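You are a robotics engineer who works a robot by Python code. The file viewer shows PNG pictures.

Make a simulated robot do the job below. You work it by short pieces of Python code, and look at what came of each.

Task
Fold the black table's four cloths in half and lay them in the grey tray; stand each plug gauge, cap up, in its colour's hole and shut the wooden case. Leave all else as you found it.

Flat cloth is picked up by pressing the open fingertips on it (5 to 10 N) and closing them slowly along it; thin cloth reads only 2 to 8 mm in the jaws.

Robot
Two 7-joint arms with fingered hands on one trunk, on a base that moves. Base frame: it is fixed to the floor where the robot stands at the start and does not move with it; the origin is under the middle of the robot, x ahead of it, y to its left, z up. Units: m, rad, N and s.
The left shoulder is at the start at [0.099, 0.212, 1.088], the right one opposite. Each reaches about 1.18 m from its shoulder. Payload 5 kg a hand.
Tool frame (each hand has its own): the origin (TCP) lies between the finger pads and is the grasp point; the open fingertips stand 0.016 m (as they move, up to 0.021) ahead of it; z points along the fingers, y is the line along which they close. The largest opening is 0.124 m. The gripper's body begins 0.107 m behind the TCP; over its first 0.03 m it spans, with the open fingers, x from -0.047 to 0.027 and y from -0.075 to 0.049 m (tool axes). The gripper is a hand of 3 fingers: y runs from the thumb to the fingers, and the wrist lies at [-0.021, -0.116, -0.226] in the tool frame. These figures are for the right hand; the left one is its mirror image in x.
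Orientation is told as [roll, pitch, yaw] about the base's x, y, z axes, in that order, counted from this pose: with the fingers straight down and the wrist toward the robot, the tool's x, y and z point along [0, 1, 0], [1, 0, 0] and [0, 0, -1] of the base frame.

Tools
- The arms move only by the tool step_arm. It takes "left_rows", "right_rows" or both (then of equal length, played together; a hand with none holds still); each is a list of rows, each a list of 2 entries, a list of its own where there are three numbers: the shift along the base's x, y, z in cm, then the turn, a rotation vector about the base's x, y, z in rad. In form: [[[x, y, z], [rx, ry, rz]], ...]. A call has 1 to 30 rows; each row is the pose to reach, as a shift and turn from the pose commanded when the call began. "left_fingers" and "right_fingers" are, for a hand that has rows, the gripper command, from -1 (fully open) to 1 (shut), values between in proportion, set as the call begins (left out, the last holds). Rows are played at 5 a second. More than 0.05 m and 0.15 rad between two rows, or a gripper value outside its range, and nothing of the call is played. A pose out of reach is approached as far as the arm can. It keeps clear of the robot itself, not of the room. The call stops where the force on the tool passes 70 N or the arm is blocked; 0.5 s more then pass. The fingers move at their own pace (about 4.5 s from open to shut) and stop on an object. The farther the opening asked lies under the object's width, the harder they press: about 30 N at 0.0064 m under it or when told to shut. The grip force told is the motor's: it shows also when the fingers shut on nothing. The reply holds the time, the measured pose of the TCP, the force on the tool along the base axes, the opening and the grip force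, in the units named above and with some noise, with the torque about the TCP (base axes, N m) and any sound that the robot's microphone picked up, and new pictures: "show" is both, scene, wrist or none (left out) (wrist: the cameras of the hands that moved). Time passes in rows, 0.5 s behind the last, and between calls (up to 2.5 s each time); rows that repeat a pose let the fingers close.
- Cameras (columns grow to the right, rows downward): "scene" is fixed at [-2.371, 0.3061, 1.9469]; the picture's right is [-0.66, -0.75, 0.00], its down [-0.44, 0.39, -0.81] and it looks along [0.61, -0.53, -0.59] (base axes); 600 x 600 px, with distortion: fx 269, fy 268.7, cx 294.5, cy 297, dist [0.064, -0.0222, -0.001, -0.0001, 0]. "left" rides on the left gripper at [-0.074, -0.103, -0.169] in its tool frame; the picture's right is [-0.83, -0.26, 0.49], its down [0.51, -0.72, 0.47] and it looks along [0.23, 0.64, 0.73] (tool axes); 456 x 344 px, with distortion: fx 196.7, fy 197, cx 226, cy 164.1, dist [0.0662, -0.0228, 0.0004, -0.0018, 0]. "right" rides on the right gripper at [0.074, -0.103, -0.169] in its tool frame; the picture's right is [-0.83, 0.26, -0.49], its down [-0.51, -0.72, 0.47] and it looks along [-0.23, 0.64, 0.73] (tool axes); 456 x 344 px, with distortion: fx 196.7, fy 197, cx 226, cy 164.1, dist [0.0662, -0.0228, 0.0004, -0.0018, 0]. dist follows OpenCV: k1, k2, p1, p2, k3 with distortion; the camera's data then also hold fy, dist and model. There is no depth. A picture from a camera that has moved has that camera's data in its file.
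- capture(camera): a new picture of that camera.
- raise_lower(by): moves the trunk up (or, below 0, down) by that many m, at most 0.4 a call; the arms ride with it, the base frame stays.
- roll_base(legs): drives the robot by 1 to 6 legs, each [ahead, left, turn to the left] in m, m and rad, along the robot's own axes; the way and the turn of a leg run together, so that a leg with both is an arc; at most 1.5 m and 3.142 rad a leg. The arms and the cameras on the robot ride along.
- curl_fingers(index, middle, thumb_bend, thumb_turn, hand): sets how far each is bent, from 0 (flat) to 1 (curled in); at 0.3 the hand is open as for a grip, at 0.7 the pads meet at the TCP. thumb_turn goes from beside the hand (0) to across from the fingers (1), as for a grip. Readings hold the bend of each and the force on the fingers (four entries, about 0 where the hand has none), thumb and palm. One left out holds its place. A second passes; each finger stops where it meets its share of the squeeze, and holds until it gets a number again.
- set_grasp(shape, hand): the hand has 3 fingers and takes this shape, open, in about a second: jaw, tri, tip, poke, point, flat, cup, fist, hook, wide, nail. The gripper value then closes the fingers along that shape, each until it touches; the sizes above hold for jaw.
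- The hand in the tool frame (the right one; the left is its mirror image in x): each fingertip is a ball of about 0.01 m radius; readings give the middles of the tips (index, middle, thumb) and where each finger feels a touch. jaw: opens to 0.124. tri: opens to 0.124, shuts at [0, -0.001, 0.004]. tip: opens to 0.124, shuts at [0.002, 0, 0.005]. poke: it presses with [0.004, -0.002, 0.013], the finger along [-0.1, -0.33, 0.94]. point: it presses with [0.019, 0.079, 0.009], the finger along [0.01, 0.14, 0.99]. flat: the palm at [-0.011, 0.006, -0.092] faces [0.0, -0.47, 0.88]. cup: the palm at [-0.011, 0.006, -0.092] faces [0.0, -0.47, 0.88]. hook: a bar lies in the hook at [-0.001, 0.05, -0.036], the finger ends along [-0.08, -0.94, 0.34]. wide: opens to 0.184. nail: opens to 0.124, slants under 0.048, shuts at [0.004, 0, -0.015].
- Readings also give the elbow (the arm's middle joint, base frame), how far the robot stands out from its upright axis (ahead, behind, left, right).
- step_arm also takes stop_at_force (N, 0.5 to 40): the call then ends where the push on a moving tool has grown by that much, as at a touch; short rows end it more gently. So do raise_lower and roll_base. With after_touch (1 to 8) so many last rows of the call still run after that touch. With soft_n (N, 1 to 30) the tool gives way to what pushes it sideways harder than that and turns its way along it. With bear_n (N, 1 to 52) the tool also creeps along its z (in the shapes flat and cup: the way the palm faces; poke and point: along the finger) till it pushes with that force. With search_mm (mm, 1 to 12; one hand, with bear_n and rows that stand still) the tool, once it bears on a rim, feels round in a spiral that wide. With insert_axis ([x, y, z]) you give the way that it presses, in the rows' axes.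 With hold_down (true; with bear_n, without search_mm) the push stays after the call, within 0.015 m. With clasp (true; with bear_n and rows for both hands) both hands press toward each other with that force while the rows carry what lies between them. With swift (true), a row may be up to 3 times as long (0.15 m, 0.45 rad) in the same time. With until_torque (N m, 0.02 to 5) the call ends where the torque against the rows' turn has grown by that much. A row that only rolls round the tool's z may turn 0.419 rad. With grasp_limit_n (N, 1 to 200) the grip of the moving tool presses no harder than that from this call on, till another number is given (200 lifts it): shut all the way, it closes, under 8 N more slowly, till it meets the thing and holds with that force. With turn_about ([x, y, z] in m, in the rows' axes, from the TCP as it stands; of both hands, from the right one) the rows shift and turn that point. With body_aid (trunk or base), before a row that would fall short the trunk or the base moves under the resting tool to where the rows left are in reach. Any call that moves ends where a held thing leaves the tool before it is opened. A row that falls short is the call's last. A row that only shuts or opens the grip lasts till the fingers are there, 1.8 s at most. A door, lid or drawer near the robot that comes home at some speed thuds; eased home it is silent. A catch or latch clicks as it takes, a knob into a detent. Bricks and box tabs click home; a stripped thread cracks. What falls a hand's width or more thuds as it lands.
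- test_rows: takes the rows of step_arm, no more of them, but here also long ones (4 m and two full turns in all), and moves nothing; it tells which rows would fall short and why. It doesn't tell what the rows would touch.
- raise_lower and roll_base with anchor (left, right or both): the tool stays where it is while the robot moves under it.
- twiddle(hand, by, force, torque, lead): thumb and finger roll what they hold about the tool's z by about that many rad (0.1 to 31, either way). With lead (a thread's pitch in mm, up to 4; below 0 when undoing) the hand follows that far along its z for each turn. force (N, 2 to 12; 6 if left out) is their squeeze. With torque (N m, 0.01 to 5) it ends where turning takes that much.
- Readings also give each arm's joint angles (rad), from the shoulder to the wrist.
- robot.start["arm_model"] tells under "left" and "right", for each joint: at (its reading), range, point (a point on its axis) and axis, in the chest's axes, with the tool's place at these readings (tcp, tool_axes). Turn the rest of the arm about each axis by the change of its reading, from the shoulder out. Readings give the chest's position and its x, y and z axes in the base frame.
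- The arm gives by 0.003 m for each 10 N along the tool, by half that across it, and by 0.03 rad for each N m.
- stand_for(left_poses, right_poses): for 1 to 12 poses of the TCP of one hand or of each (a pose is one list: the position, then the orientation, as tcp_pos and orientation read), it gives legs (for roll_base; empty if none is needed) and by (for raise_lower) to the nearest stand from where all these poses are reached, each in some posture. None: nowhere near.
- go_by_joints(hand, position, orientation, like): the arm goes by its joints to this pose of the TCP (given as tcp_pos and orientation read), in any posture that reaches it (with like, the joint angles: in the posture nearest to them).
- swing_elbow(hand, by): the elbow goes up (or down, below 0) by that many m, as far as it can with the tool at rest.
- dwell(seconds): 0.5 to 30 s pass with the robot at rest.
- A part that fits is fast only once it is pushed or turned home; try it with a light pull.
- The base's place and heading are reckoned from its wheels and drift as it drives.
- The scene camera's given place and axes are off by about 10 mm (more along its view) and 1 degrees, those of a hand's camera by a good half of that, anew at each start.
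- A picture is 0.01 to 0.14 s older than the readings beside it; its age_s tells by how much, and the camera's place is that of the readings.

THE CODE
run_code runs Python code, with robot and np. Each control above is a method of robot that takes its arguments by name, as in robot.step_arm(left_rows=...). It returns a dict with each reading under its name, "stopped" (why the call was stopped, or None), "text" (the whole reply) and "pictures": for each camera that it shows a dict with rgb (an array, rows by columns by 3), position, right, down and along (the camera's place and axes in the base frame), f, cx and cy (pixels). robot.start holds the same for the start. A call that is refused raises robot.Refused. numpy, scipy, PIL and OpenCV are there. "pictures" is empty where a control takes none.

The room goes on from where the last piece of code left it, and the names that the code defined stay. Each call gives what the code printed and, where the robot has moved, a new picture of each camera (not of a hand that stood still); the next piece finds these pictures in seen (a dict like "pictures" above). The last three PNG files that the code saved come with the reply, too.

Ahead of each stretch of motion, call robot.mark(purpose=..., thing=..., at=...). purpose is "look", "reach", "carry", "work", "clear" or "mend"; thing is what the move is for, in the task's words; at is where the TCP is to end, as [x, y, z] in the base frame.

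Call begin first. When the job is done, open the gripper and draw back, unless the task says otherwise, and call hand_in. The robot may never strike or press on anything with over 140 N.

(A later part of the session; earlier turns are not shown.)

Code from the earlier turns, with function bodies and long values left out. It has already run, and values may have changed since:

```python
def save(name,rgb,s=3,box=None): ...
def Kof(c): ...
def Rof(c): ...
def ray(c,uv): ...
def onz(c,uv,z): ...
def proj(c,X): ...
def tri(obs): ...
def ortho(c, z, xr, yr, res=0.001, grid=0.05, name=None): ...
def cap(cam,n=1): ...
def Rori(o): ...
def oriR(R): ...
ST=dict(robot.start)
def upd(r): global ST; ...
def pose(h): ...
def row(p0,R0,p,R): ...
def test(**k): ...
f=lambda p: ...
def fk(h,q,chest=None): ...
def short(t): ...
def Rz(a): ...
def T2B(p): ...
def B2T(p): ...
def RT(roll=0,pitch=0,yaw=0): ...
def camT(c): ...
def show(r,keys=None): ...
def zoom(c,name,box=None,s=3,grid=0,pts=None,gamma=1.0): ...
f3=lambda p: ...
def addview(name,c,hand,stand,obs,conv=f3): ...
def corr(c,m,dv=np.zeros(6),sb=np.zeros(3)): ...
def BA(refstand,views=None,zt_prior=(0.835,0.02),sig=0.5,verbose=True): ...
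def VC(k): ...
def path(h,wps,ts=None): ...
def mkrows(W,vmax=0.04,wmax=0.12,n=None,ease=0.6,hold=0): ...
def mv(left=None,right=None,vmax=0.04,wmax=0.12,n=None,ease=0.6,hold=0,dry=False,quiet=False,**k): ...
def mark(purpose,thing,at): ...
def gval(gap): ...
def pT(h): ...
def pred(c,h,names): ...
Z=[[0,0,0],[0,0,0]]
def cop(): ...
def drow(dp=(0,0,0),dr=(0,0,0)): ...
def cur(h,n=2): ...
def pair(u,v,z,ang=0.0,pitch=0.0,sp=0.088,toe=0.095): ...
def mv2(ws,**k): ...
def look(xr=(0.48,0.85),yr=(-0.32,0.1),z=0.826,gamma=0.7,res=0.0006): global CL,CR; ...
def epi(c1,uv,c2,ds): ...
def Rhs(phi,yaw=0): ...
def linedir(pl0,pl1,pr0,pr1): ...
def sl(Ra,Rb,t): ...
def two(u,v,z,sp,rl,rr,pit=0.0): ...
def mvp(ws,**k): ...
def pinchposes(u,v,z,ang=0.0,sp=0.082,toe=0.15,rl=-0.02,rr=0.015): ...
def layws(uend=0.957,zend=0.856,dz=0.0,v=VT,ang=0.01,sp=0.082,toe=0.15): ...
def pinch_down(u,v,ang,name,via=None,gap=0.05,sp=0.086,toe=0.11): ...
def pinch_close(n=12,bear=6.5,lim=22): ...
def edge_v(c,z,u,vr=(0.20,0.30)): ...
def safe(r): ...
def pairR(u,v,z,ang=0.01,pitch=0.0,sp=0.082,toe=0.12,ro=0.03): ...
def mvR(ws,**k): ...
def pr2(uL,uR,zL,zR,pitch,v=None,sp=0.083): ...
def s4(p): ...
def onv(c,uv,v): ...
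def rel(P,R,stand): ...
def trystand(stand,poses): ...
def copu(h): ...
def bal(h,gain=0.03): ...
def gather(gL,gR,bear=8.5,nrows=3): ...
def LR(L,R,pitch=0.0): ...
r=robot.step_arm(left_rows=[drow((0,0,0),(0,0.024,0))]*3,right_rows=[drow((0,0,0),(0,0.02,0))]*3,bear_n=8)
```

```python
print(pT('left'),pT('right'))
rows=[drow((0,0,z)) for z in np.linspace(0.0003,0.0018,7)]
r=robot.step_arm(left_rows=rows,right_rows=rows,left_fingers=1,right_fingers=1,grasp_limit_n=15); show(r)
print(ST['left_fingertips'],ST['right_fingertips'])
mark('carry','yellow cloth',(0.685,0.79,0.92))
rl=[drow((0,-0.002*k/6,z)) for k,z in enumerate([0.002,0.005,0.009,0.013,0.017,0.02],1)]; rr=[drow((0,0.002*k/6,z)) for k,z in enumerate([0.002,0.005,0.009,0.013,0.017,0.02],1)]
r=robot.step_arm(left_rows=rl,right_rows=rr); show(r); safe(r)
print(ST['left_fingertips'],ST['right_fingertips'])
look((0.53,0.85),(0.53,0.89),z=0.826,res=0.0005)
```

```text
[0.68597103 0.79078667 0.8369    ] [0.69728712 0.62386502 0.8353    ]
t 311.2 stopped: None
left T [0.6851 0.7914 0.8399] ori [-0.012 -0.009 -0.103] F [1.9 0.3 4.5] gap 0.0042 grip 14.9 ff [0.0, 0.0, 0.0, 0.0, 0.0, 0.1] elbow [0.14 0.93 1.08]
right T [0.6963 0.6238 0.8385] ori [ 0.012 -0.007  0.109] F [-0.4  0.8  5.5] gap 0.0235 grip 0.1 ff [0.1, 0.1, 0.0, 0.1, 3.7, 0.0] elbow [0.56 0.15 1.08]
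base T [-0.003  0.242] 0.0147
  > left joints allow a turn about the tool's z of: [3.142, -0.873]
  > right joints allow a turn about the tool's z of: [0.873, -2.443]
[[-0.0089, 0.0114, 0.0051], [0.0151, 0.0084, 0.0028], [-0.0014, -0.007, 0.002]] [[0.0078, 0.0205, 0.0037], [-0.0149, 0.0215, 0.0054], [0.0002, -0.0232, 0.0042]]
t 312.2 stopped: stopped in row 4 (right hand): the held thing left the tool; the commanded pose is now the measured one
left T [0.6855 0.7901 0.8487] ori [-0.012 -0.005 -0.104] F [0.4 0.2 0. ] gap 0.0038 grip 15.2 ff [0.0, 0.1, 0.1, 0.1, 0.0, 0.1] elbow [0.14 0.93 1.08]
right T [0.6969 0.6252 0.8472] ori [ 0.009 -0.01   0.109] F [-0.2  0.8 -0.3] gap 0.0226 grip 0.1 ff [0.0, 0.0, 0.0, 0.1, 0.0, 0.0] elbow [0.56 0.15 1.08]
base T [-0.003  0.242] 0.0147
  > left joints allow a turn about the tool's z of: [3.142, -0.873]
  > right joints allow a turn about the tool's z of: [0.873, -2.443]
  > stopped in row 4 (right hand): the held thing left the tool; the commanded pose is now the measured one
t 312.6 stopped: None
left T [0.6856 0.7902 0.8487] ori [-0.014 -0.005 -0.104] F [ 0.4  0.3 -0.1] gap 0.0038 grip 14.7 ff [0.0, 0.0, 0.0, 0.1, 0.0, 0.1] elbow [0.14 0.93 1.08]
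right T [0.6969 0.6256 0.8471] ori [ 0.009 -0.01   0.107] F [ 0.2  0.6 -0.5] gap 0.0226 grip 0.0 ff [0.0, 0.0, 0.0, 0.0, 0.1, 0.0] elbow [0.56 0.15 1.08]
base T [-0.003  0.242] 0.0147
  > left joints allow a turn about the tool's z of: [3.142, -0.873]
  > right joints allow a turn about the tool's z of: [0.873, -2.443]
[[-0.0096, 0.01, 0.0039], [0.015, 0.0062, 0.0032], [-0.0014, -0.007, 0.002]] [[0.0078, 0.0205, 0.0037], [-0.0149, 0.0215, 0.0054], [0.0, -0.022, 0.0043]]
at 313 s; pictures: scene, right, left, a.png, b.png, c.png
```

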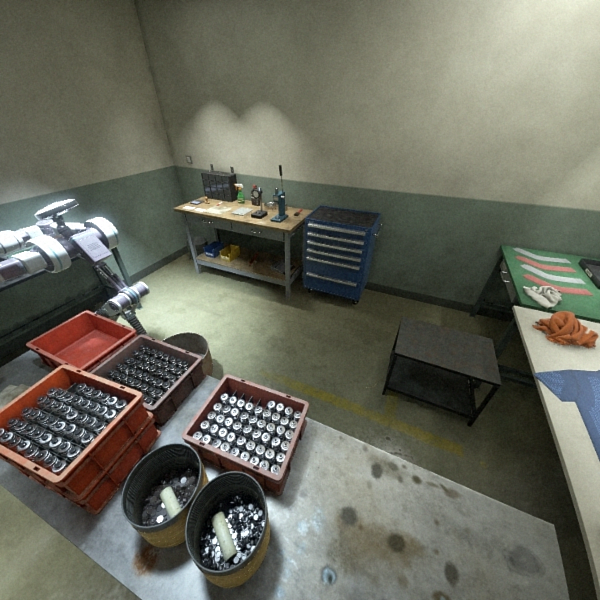

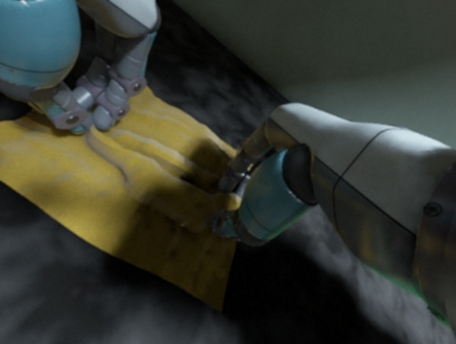

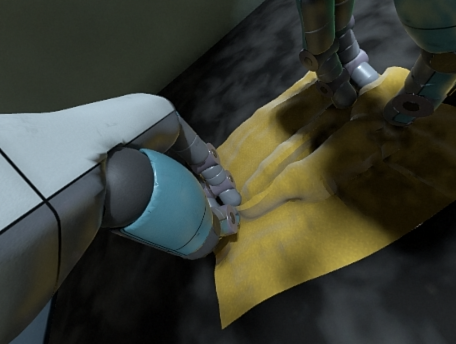

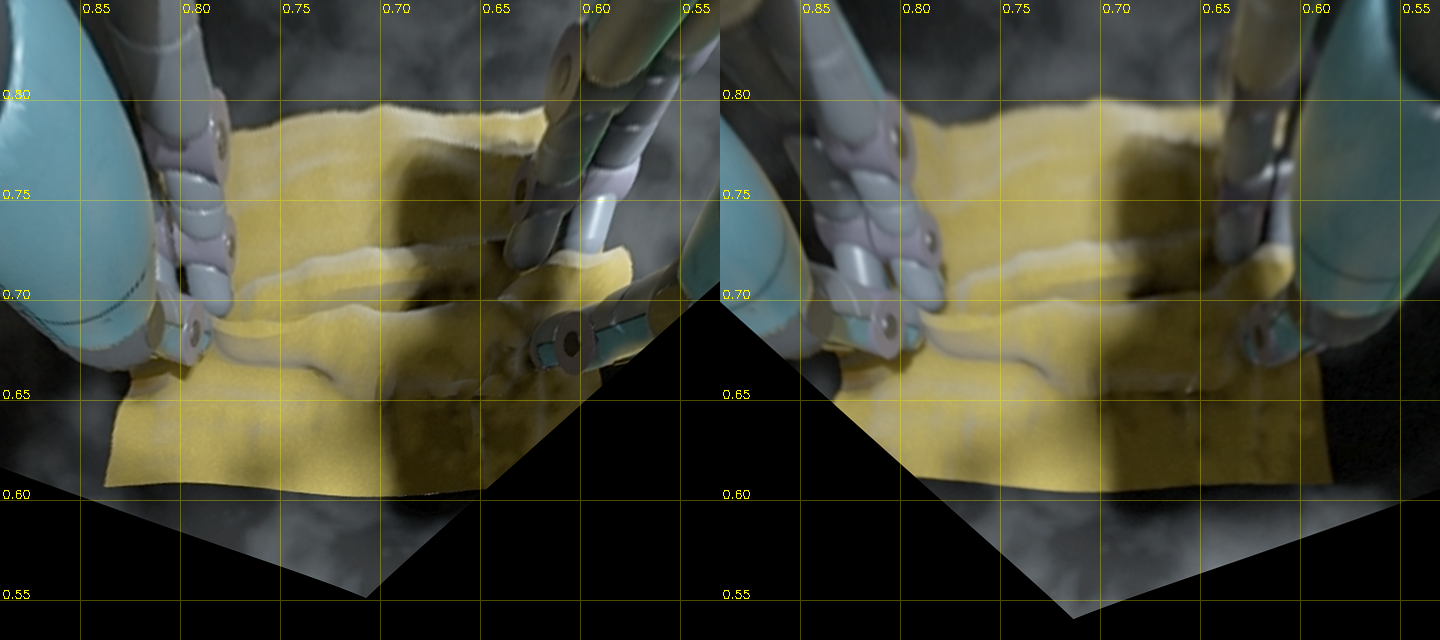

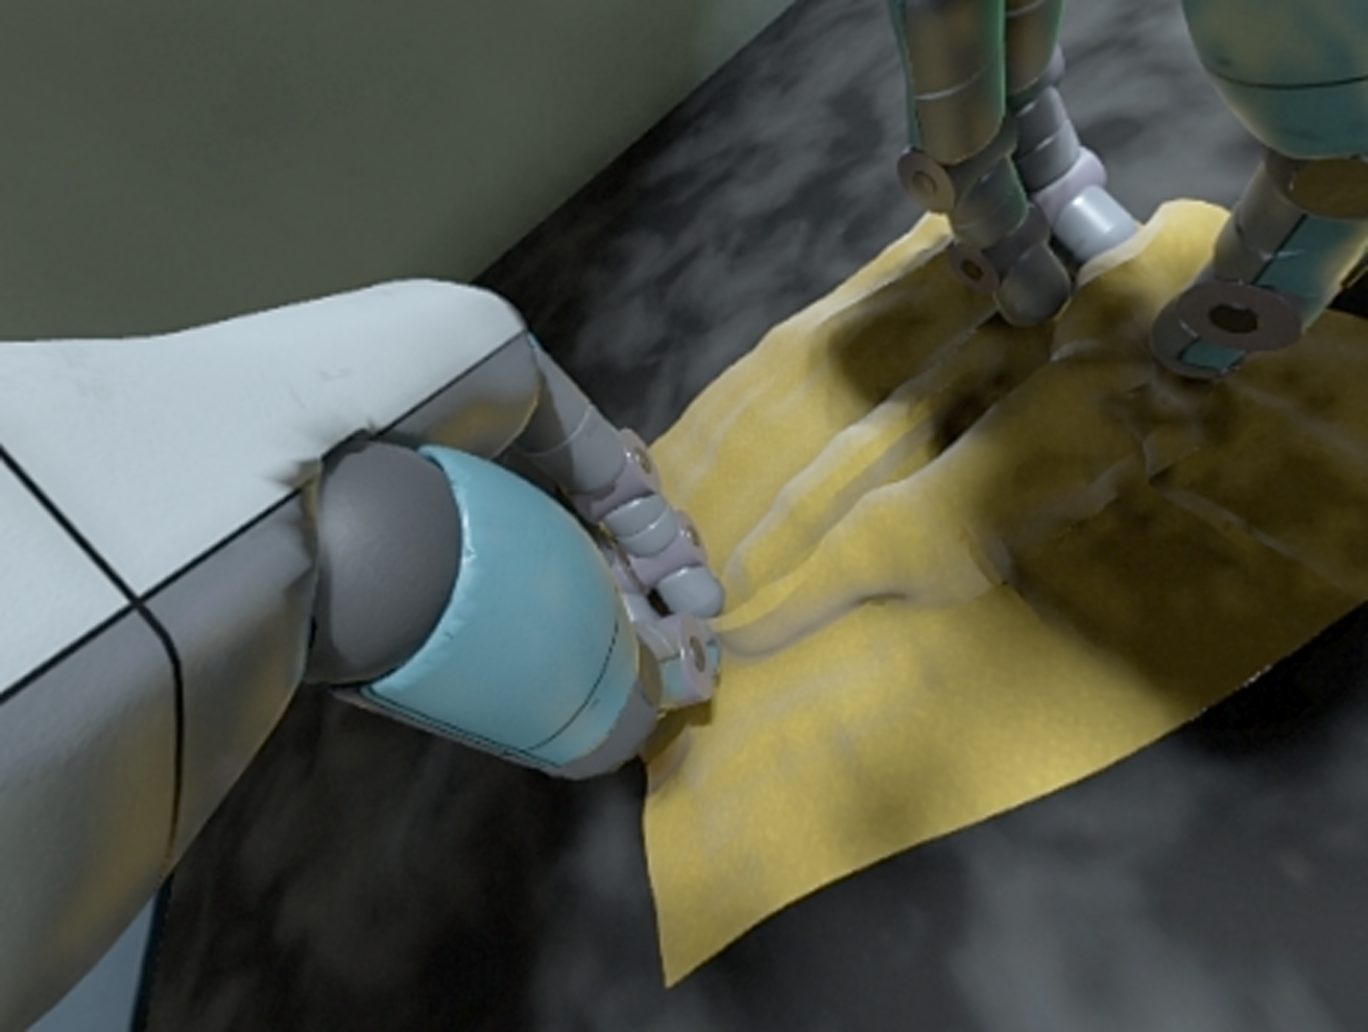

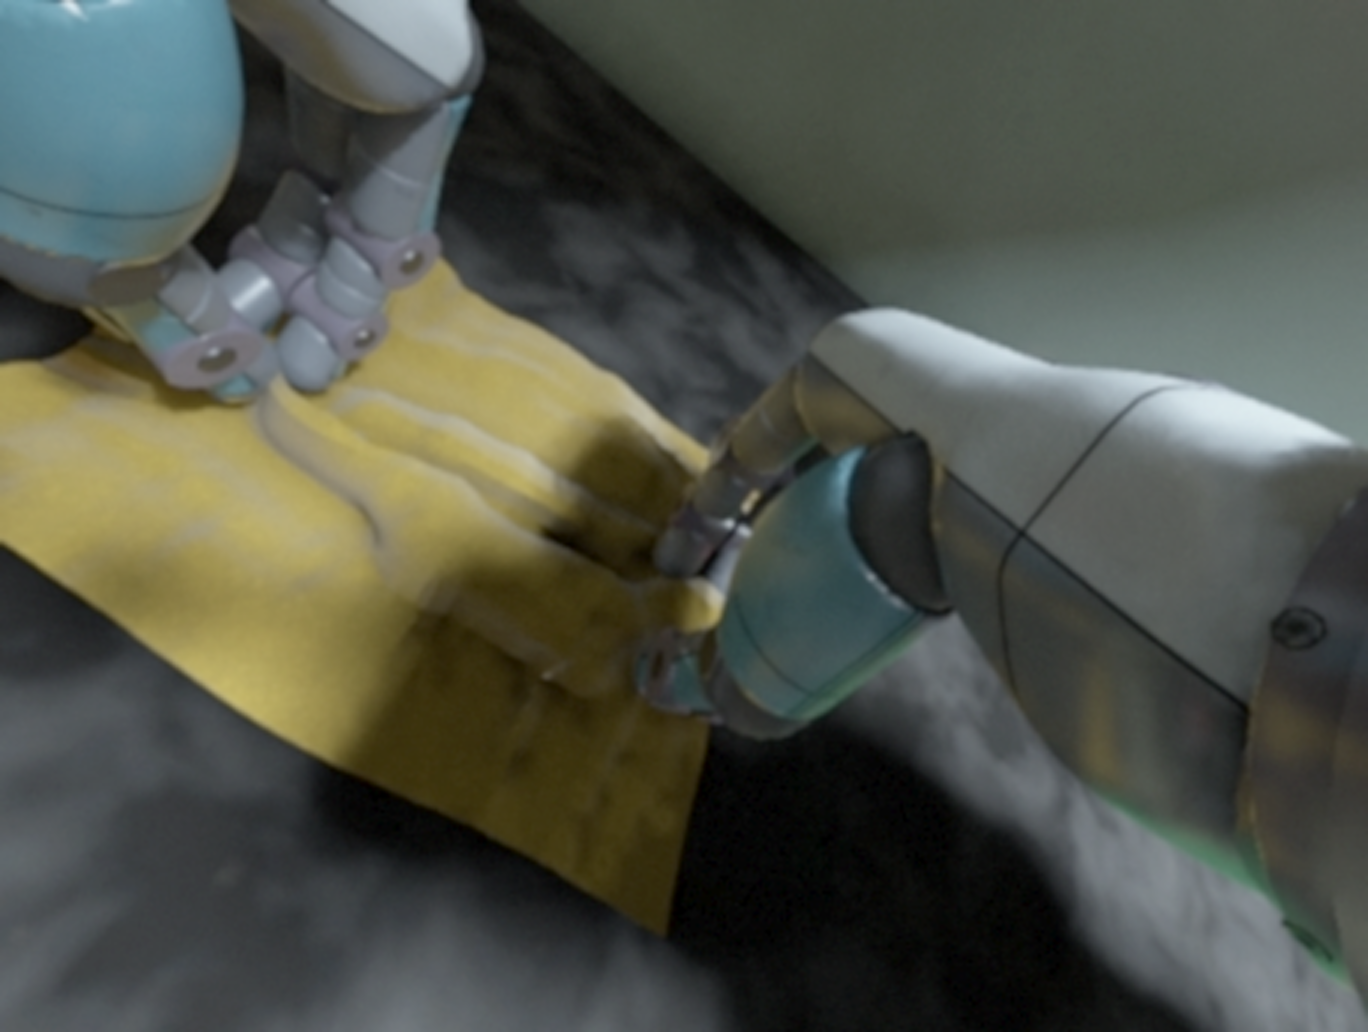

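```python
mark('mend','yellow cloth',(0.697,0.624,0.839))
p,R=pose('right'); z=pT('right')[2]
rows=[drow((0.001,-0.001,(0.8392-z)*k)) for k in(0.4,0.8,1)]
r=robot.step_arm(right_rows=rows,right_fingers=gval(0.029)); show(r)
r=robot.step_arm(right_rows=[Z],right_fingers=1); show(r)
print(ST['left_fingertips'],ST['right_fingertips'])
look((0.53,0.85),(0.53,0.89),z=0.826,res=0.0005)
```

```text
t 313.8 stopped: None
left T [0.6855 0.7901 0.8487] ori [-0.014 -0.005 -0.104] F [0.2 0.5 0. ] gap 0.0038 grip 14.8 ff [0.0, 0.0, 0.0, 0.0, 0.0, 0.1] elbow [0.14 0.93 1.08]
right T [0.6976 0.6244 0.8396] ori [ 0.009 -0.01   0.107] F [-0.3  0.5  0.1] gap 0.0259 grip 0.2 ff [0.1, 0.0, 0.0, 0.0, 0.0, 0.1] elbow [0.56 0.15 1.08]
base T [-0.003  0.242] 0.0147
  > right joints allow a turn about the tool's z of: [0.873, -2.443]
t 315.6 stopped: None
left T [0.6855 0.7901 0.8486] ori [-0.014 -0.005 -0.104] F [ 0.3  0.6 -0.1] gap 0.0038 grip 14.9 ff [0.1, 0.0, 0.0, 0.0, 0.0, 0.0] elbow [0.14 0.93 1.08]
right T [0.6976 0.6244 0.8396] ori [ 0.009 -0.01   0.109] F [-0.2  0.7  0.1] gap 0.0 grip 14.8 ff [0.0, 0.0, 0.1, 0.0, 0.0, 0.0] elbow [0.56 0.15 1.08]
base T [-0.003  0.242] 0.0147
  > right joints allow a turn about the tool's z of: [0.873, -2.443]
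[[-0.0096, 0.01, 0.0039], [0.015, 0.0062, 0.0032], [-0.0014, -0.007, 0.002]] [[0.0086, 0.0064, 0.0064], [-0.0147, 0.0038, 0.0045], [-0.0001, -0.0116, 0.0042]]
at 316 s; pictures: scene, right, a.png, b.png, c.png
```

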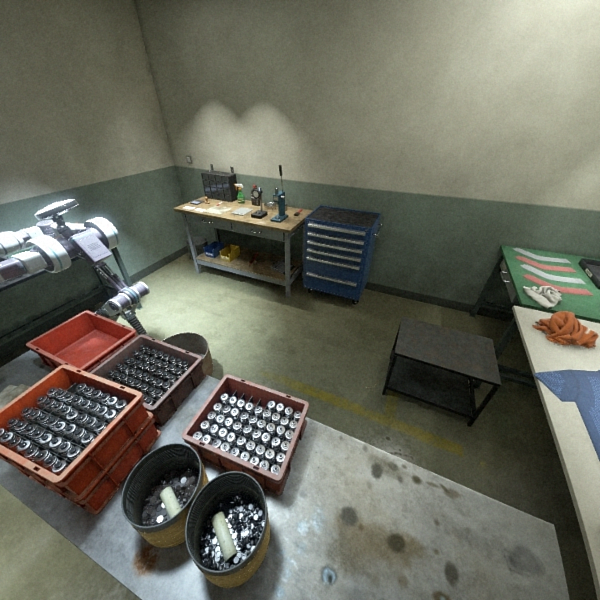

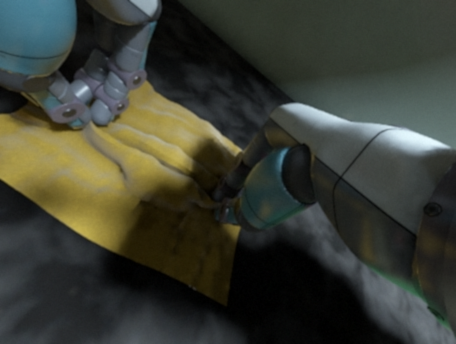

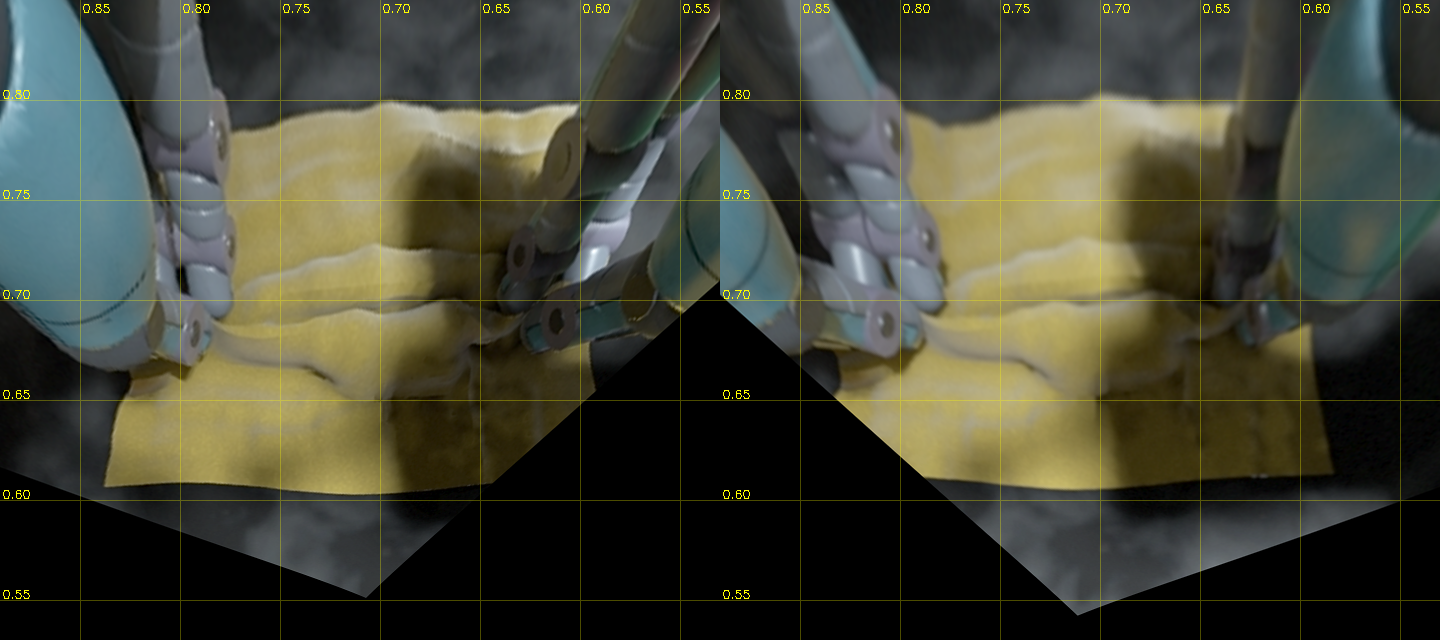

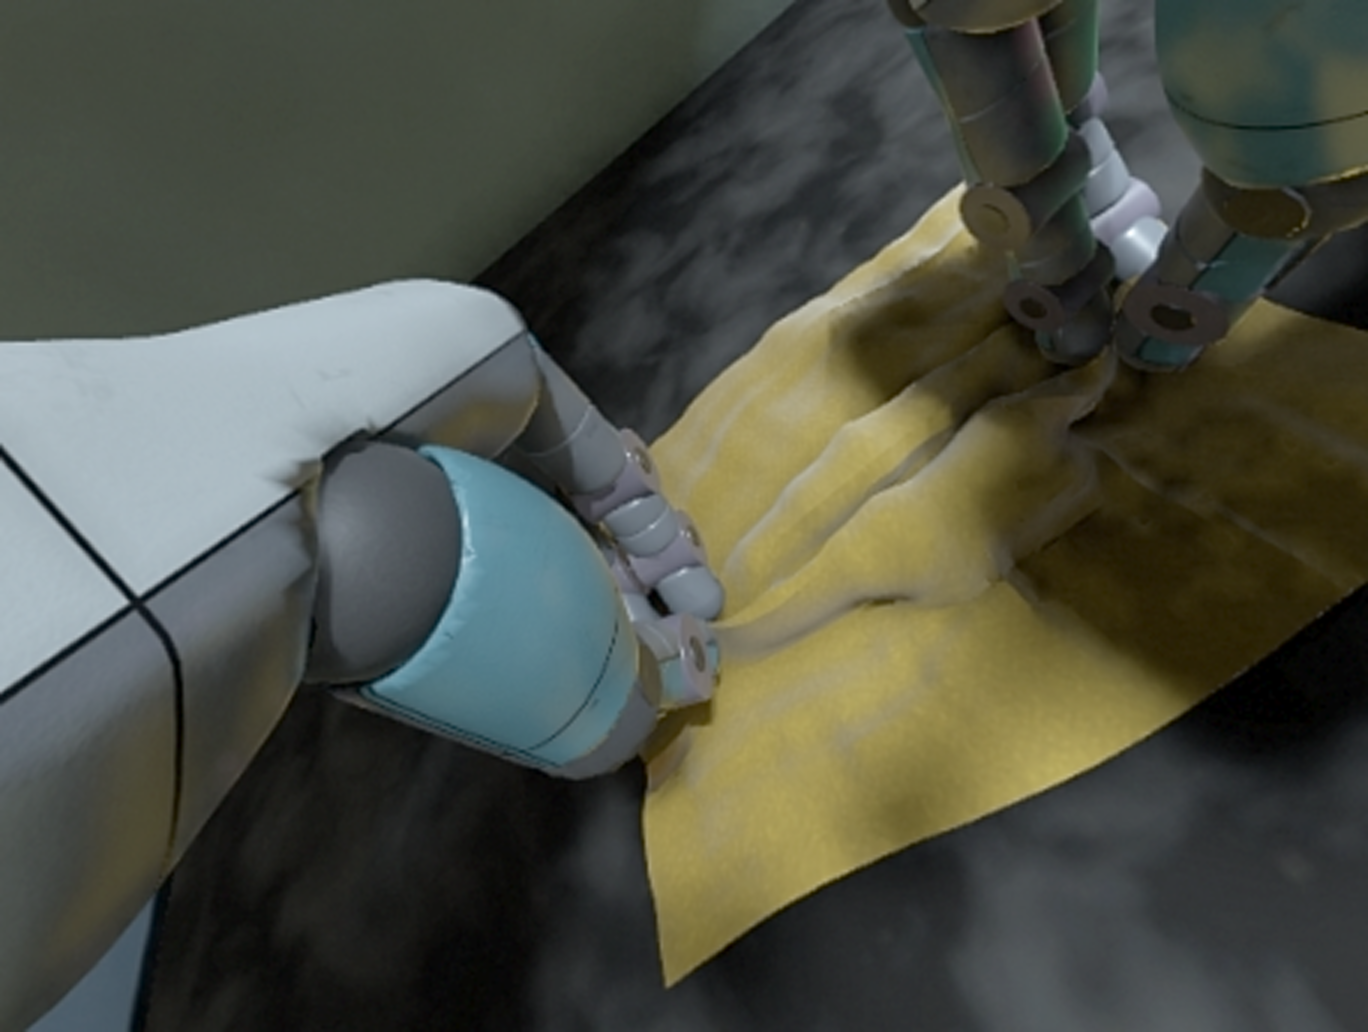

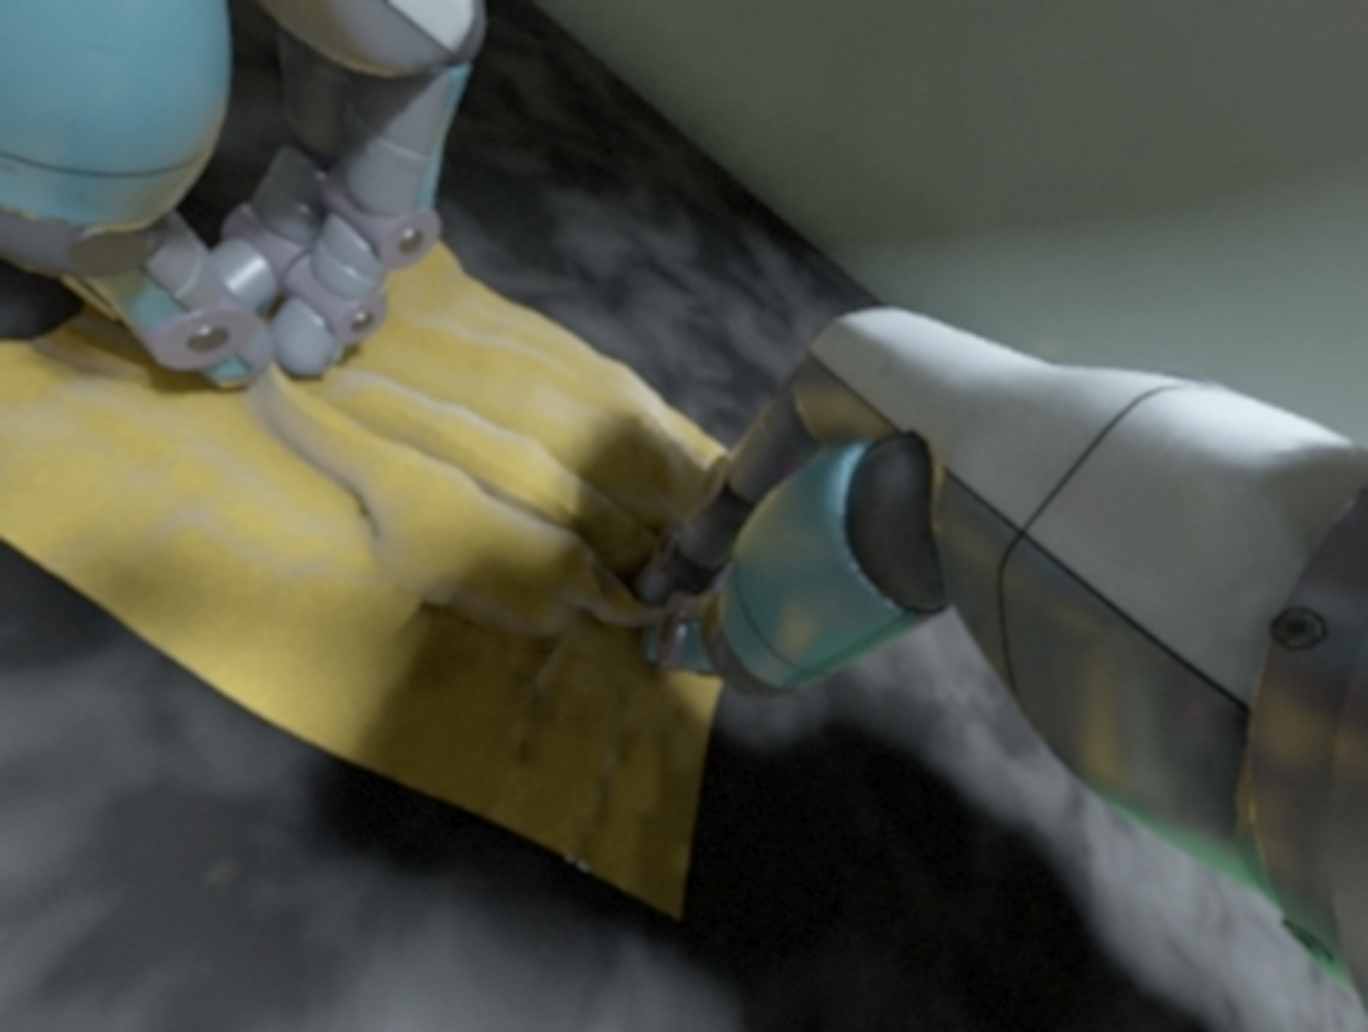

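```python
mark('carry','yellow cloth',(0.685,0.79,0.885))
zs=np.array([0.003,0.007,0.012,0.018,0.025,0.032,0.039,0.045])
rl=[drow((0,-0.0015*k/8,z*0.036/0.045)) for k,z in enumerate(zs,1)]; rr=[drow((0,0.003*k/8,z)) for k,z in enumerate(zs,1)]
r=robot.step_arm(left_rows=rl,right_rows=rr); show(r); safe(r)
print(ST['left_fingertips'],ST['right_fingertips'])
look((0.53,0.85),(0.53,0.89),z=0.826,res=0.0005)
```

```text
t 317.7 stopped: None
left T [0.6855 0.7891 0.8847] ori [-0.014 -0.005 -0.104] F [ 0.6  0.3 -0.1] gap 0.0038 grip 15.0 ff [0.1, 0.1, 0.0, 0.0, 0.1, 0.0] elbow [0.14 0.93 1.09]
right T [0.6983 0.6278 0.8843] ori [ 0.009 -0.009  0.107] F [-0.   0.4 -0.3] gap 0.0 grip 14.5 ff [0.1, 0.0, 0.1, 0.1, 0.0, 0.0] elbow [0.56 0.15 1.1 ]
base T [-0.003  0.242] 0.0147
  > left joints allow a turn about the tool's z of: [3.142, -0.698]
  > right joints allow a turn about the tool's z of: [0.873, -2.443]
[[-0.0096, 0.01, 0.0039], [0.015, 0.0062, 0.0032], [-0.0014, -0.007, 0.002]] [[0.0097, 0.0041, 0.0058], [-0.0147, 0.0038, 0.0045], [0.0001, -0.012, 0.0043]]
at 318 s; pictures: scene, right, left, a.png, b.png, c.png
```

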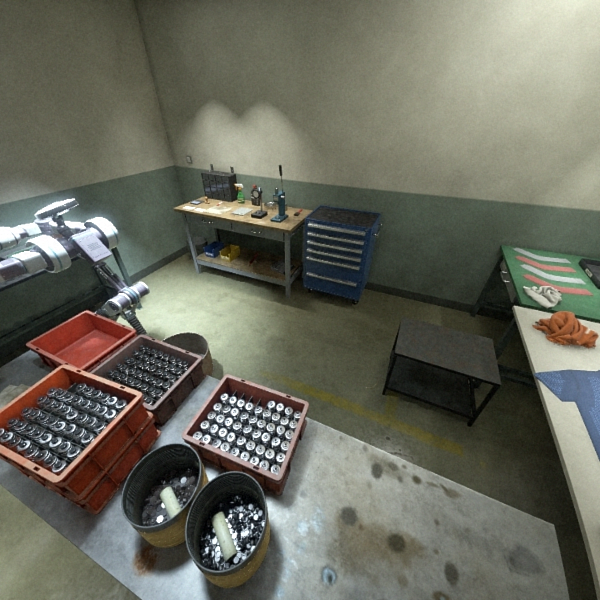

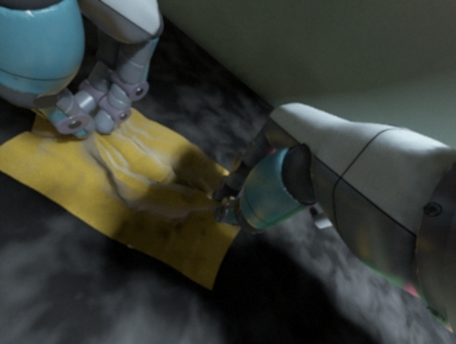

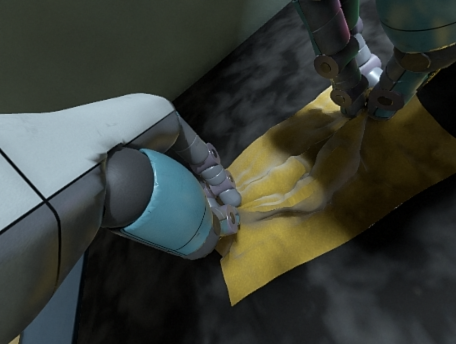

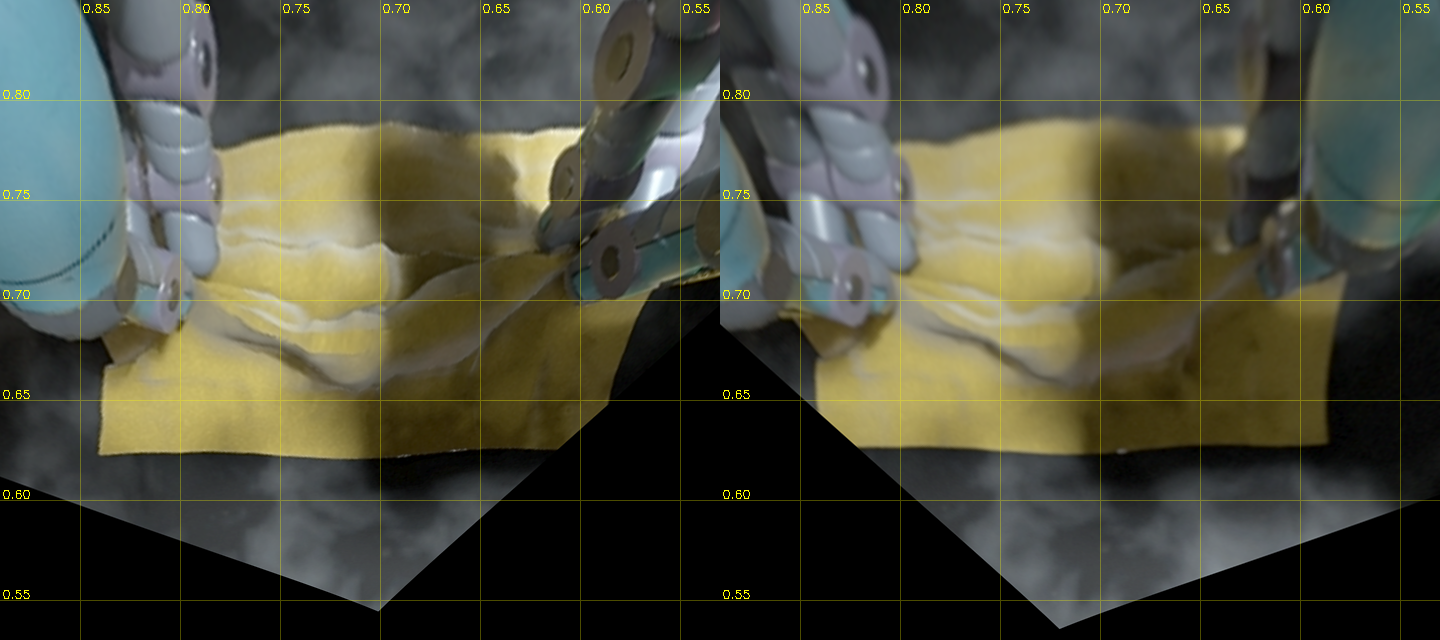

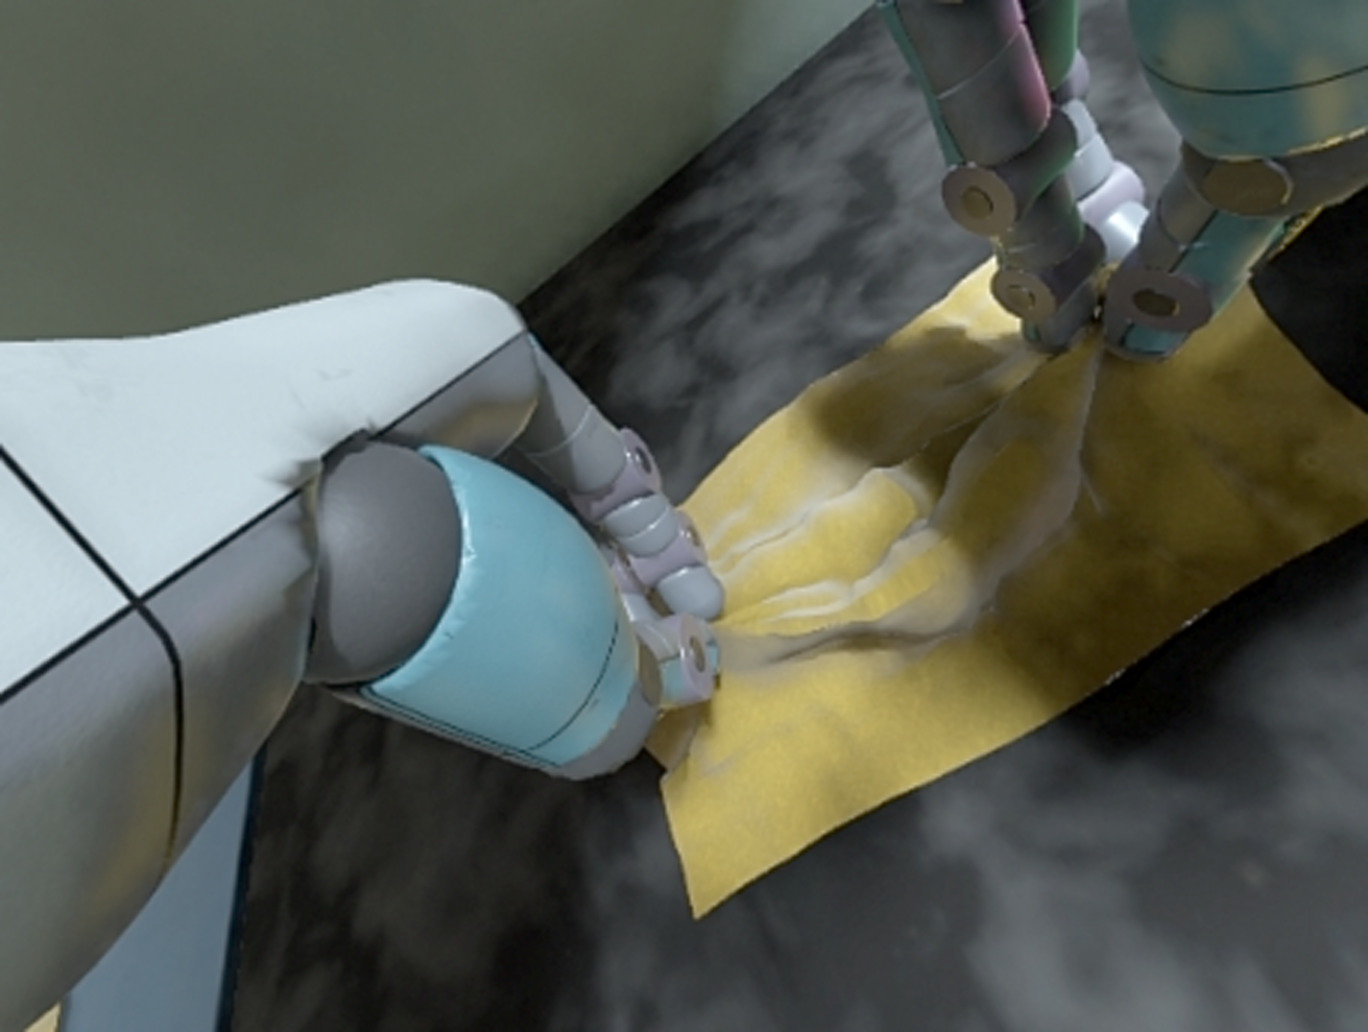

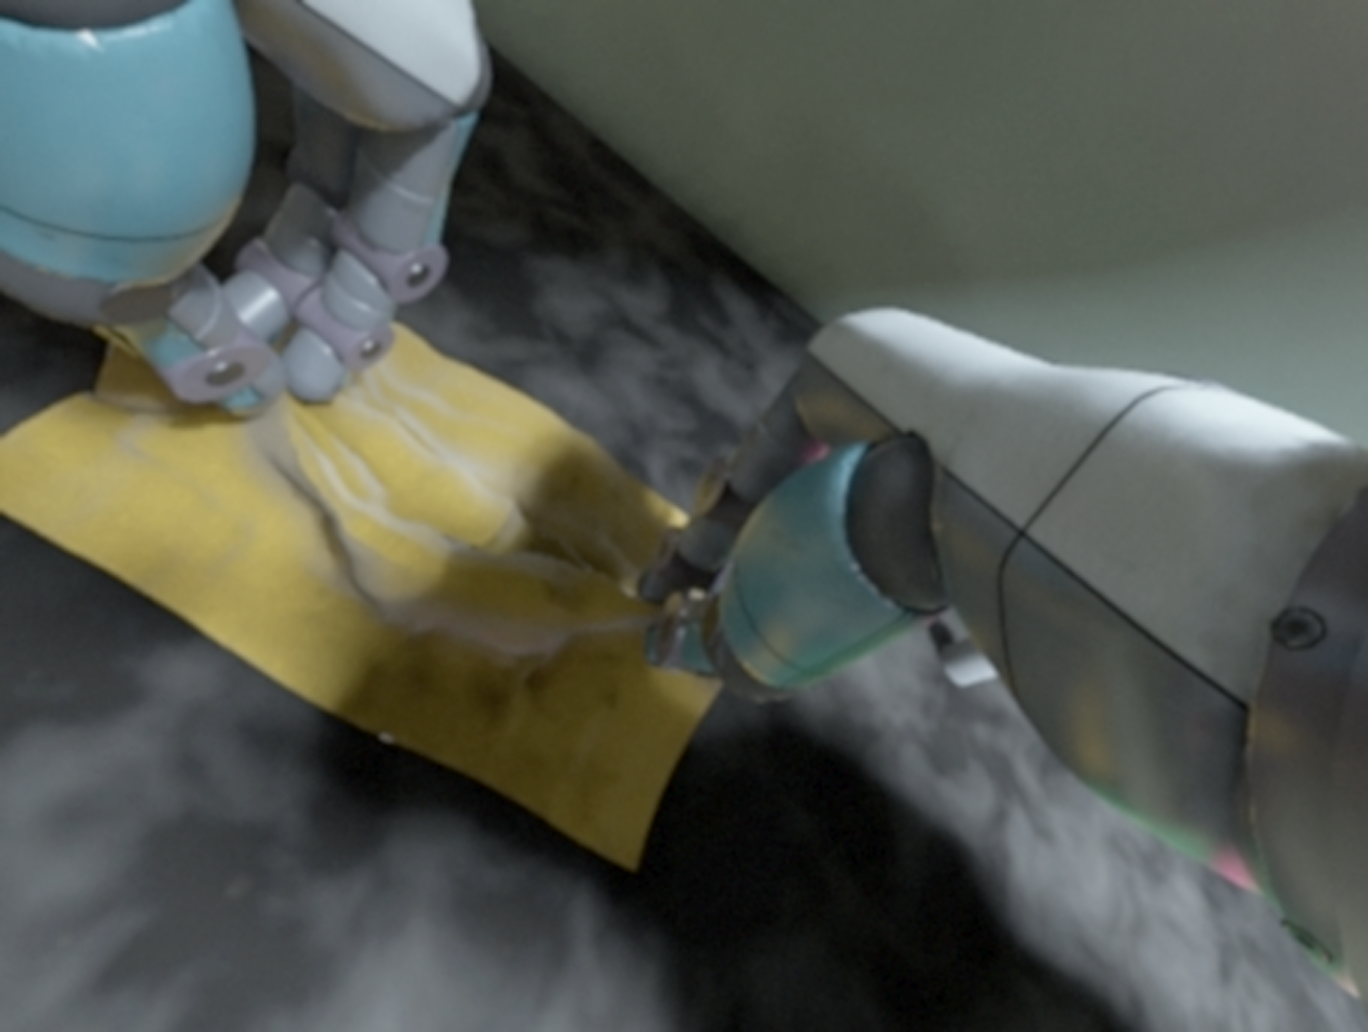

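```python
mark('carry','yellow cloth',(0.69,0.77,0.99))
RL0=pose('left')[1]; RR0=pose('right')[1]
r=mv(left=[(np.array([0.688,0.790,0.93]),RL0),(np.array([0.692,0.78,0.995]),RT(-0.02,0,-0.11))],right=[(np.array([0.698,0.6265,0.93]),RR0),(np.array([0.698,0.614,0.995]),RT(0.02,0,0.11))],vmax=0.013); safe(r)
print(ST['left_fingertips'],ST['right_fingertips'])
look((0.53,0.85),(0.53,0.89),z=0.88,res=0.0005)
```

```text
t 320.6 stopped: None
left T [0.6916 0.7798 0.9947] ori [-0.019  0.002 -0.113] F [0.2 0.  0.4] gap 0.0038 grip 15.4 ff [0.0, 0.0, 0.0, 0.0, 0.1, 0.0] elbow [0.17 0.92 1.1 ]
right T [0.6976 0.6138 0.9953] ori [0.016 0.    0.107] F [ 0.1  0.7 -0.3] gap 0.0 grip 14.4 ff [0.1, 0.0, 0.1, 0.0, 0.0, 0.0] elbow [0.56 0.14 1.18]
base T [-0.003  0.242] 0.0147
  > left joints allow a turn about the tool's z of: [2.967, -0.873]
  > right joints allow a turn about the tool's z of: [0.873, -2.443]
[[-0.0096, 0.01, 0.0039], [0.015, 0.0062, 0.0032], [-0.0016, -0.0055, 0.0023]] [[0.0097, 0.0041, 0.0058], [-0.0147, 0.0038, 0.0045], [0.0001, -0.012, 0.0043]]
at 321 s; pictures: scene, right, left, a.png, b.png, c.png
```

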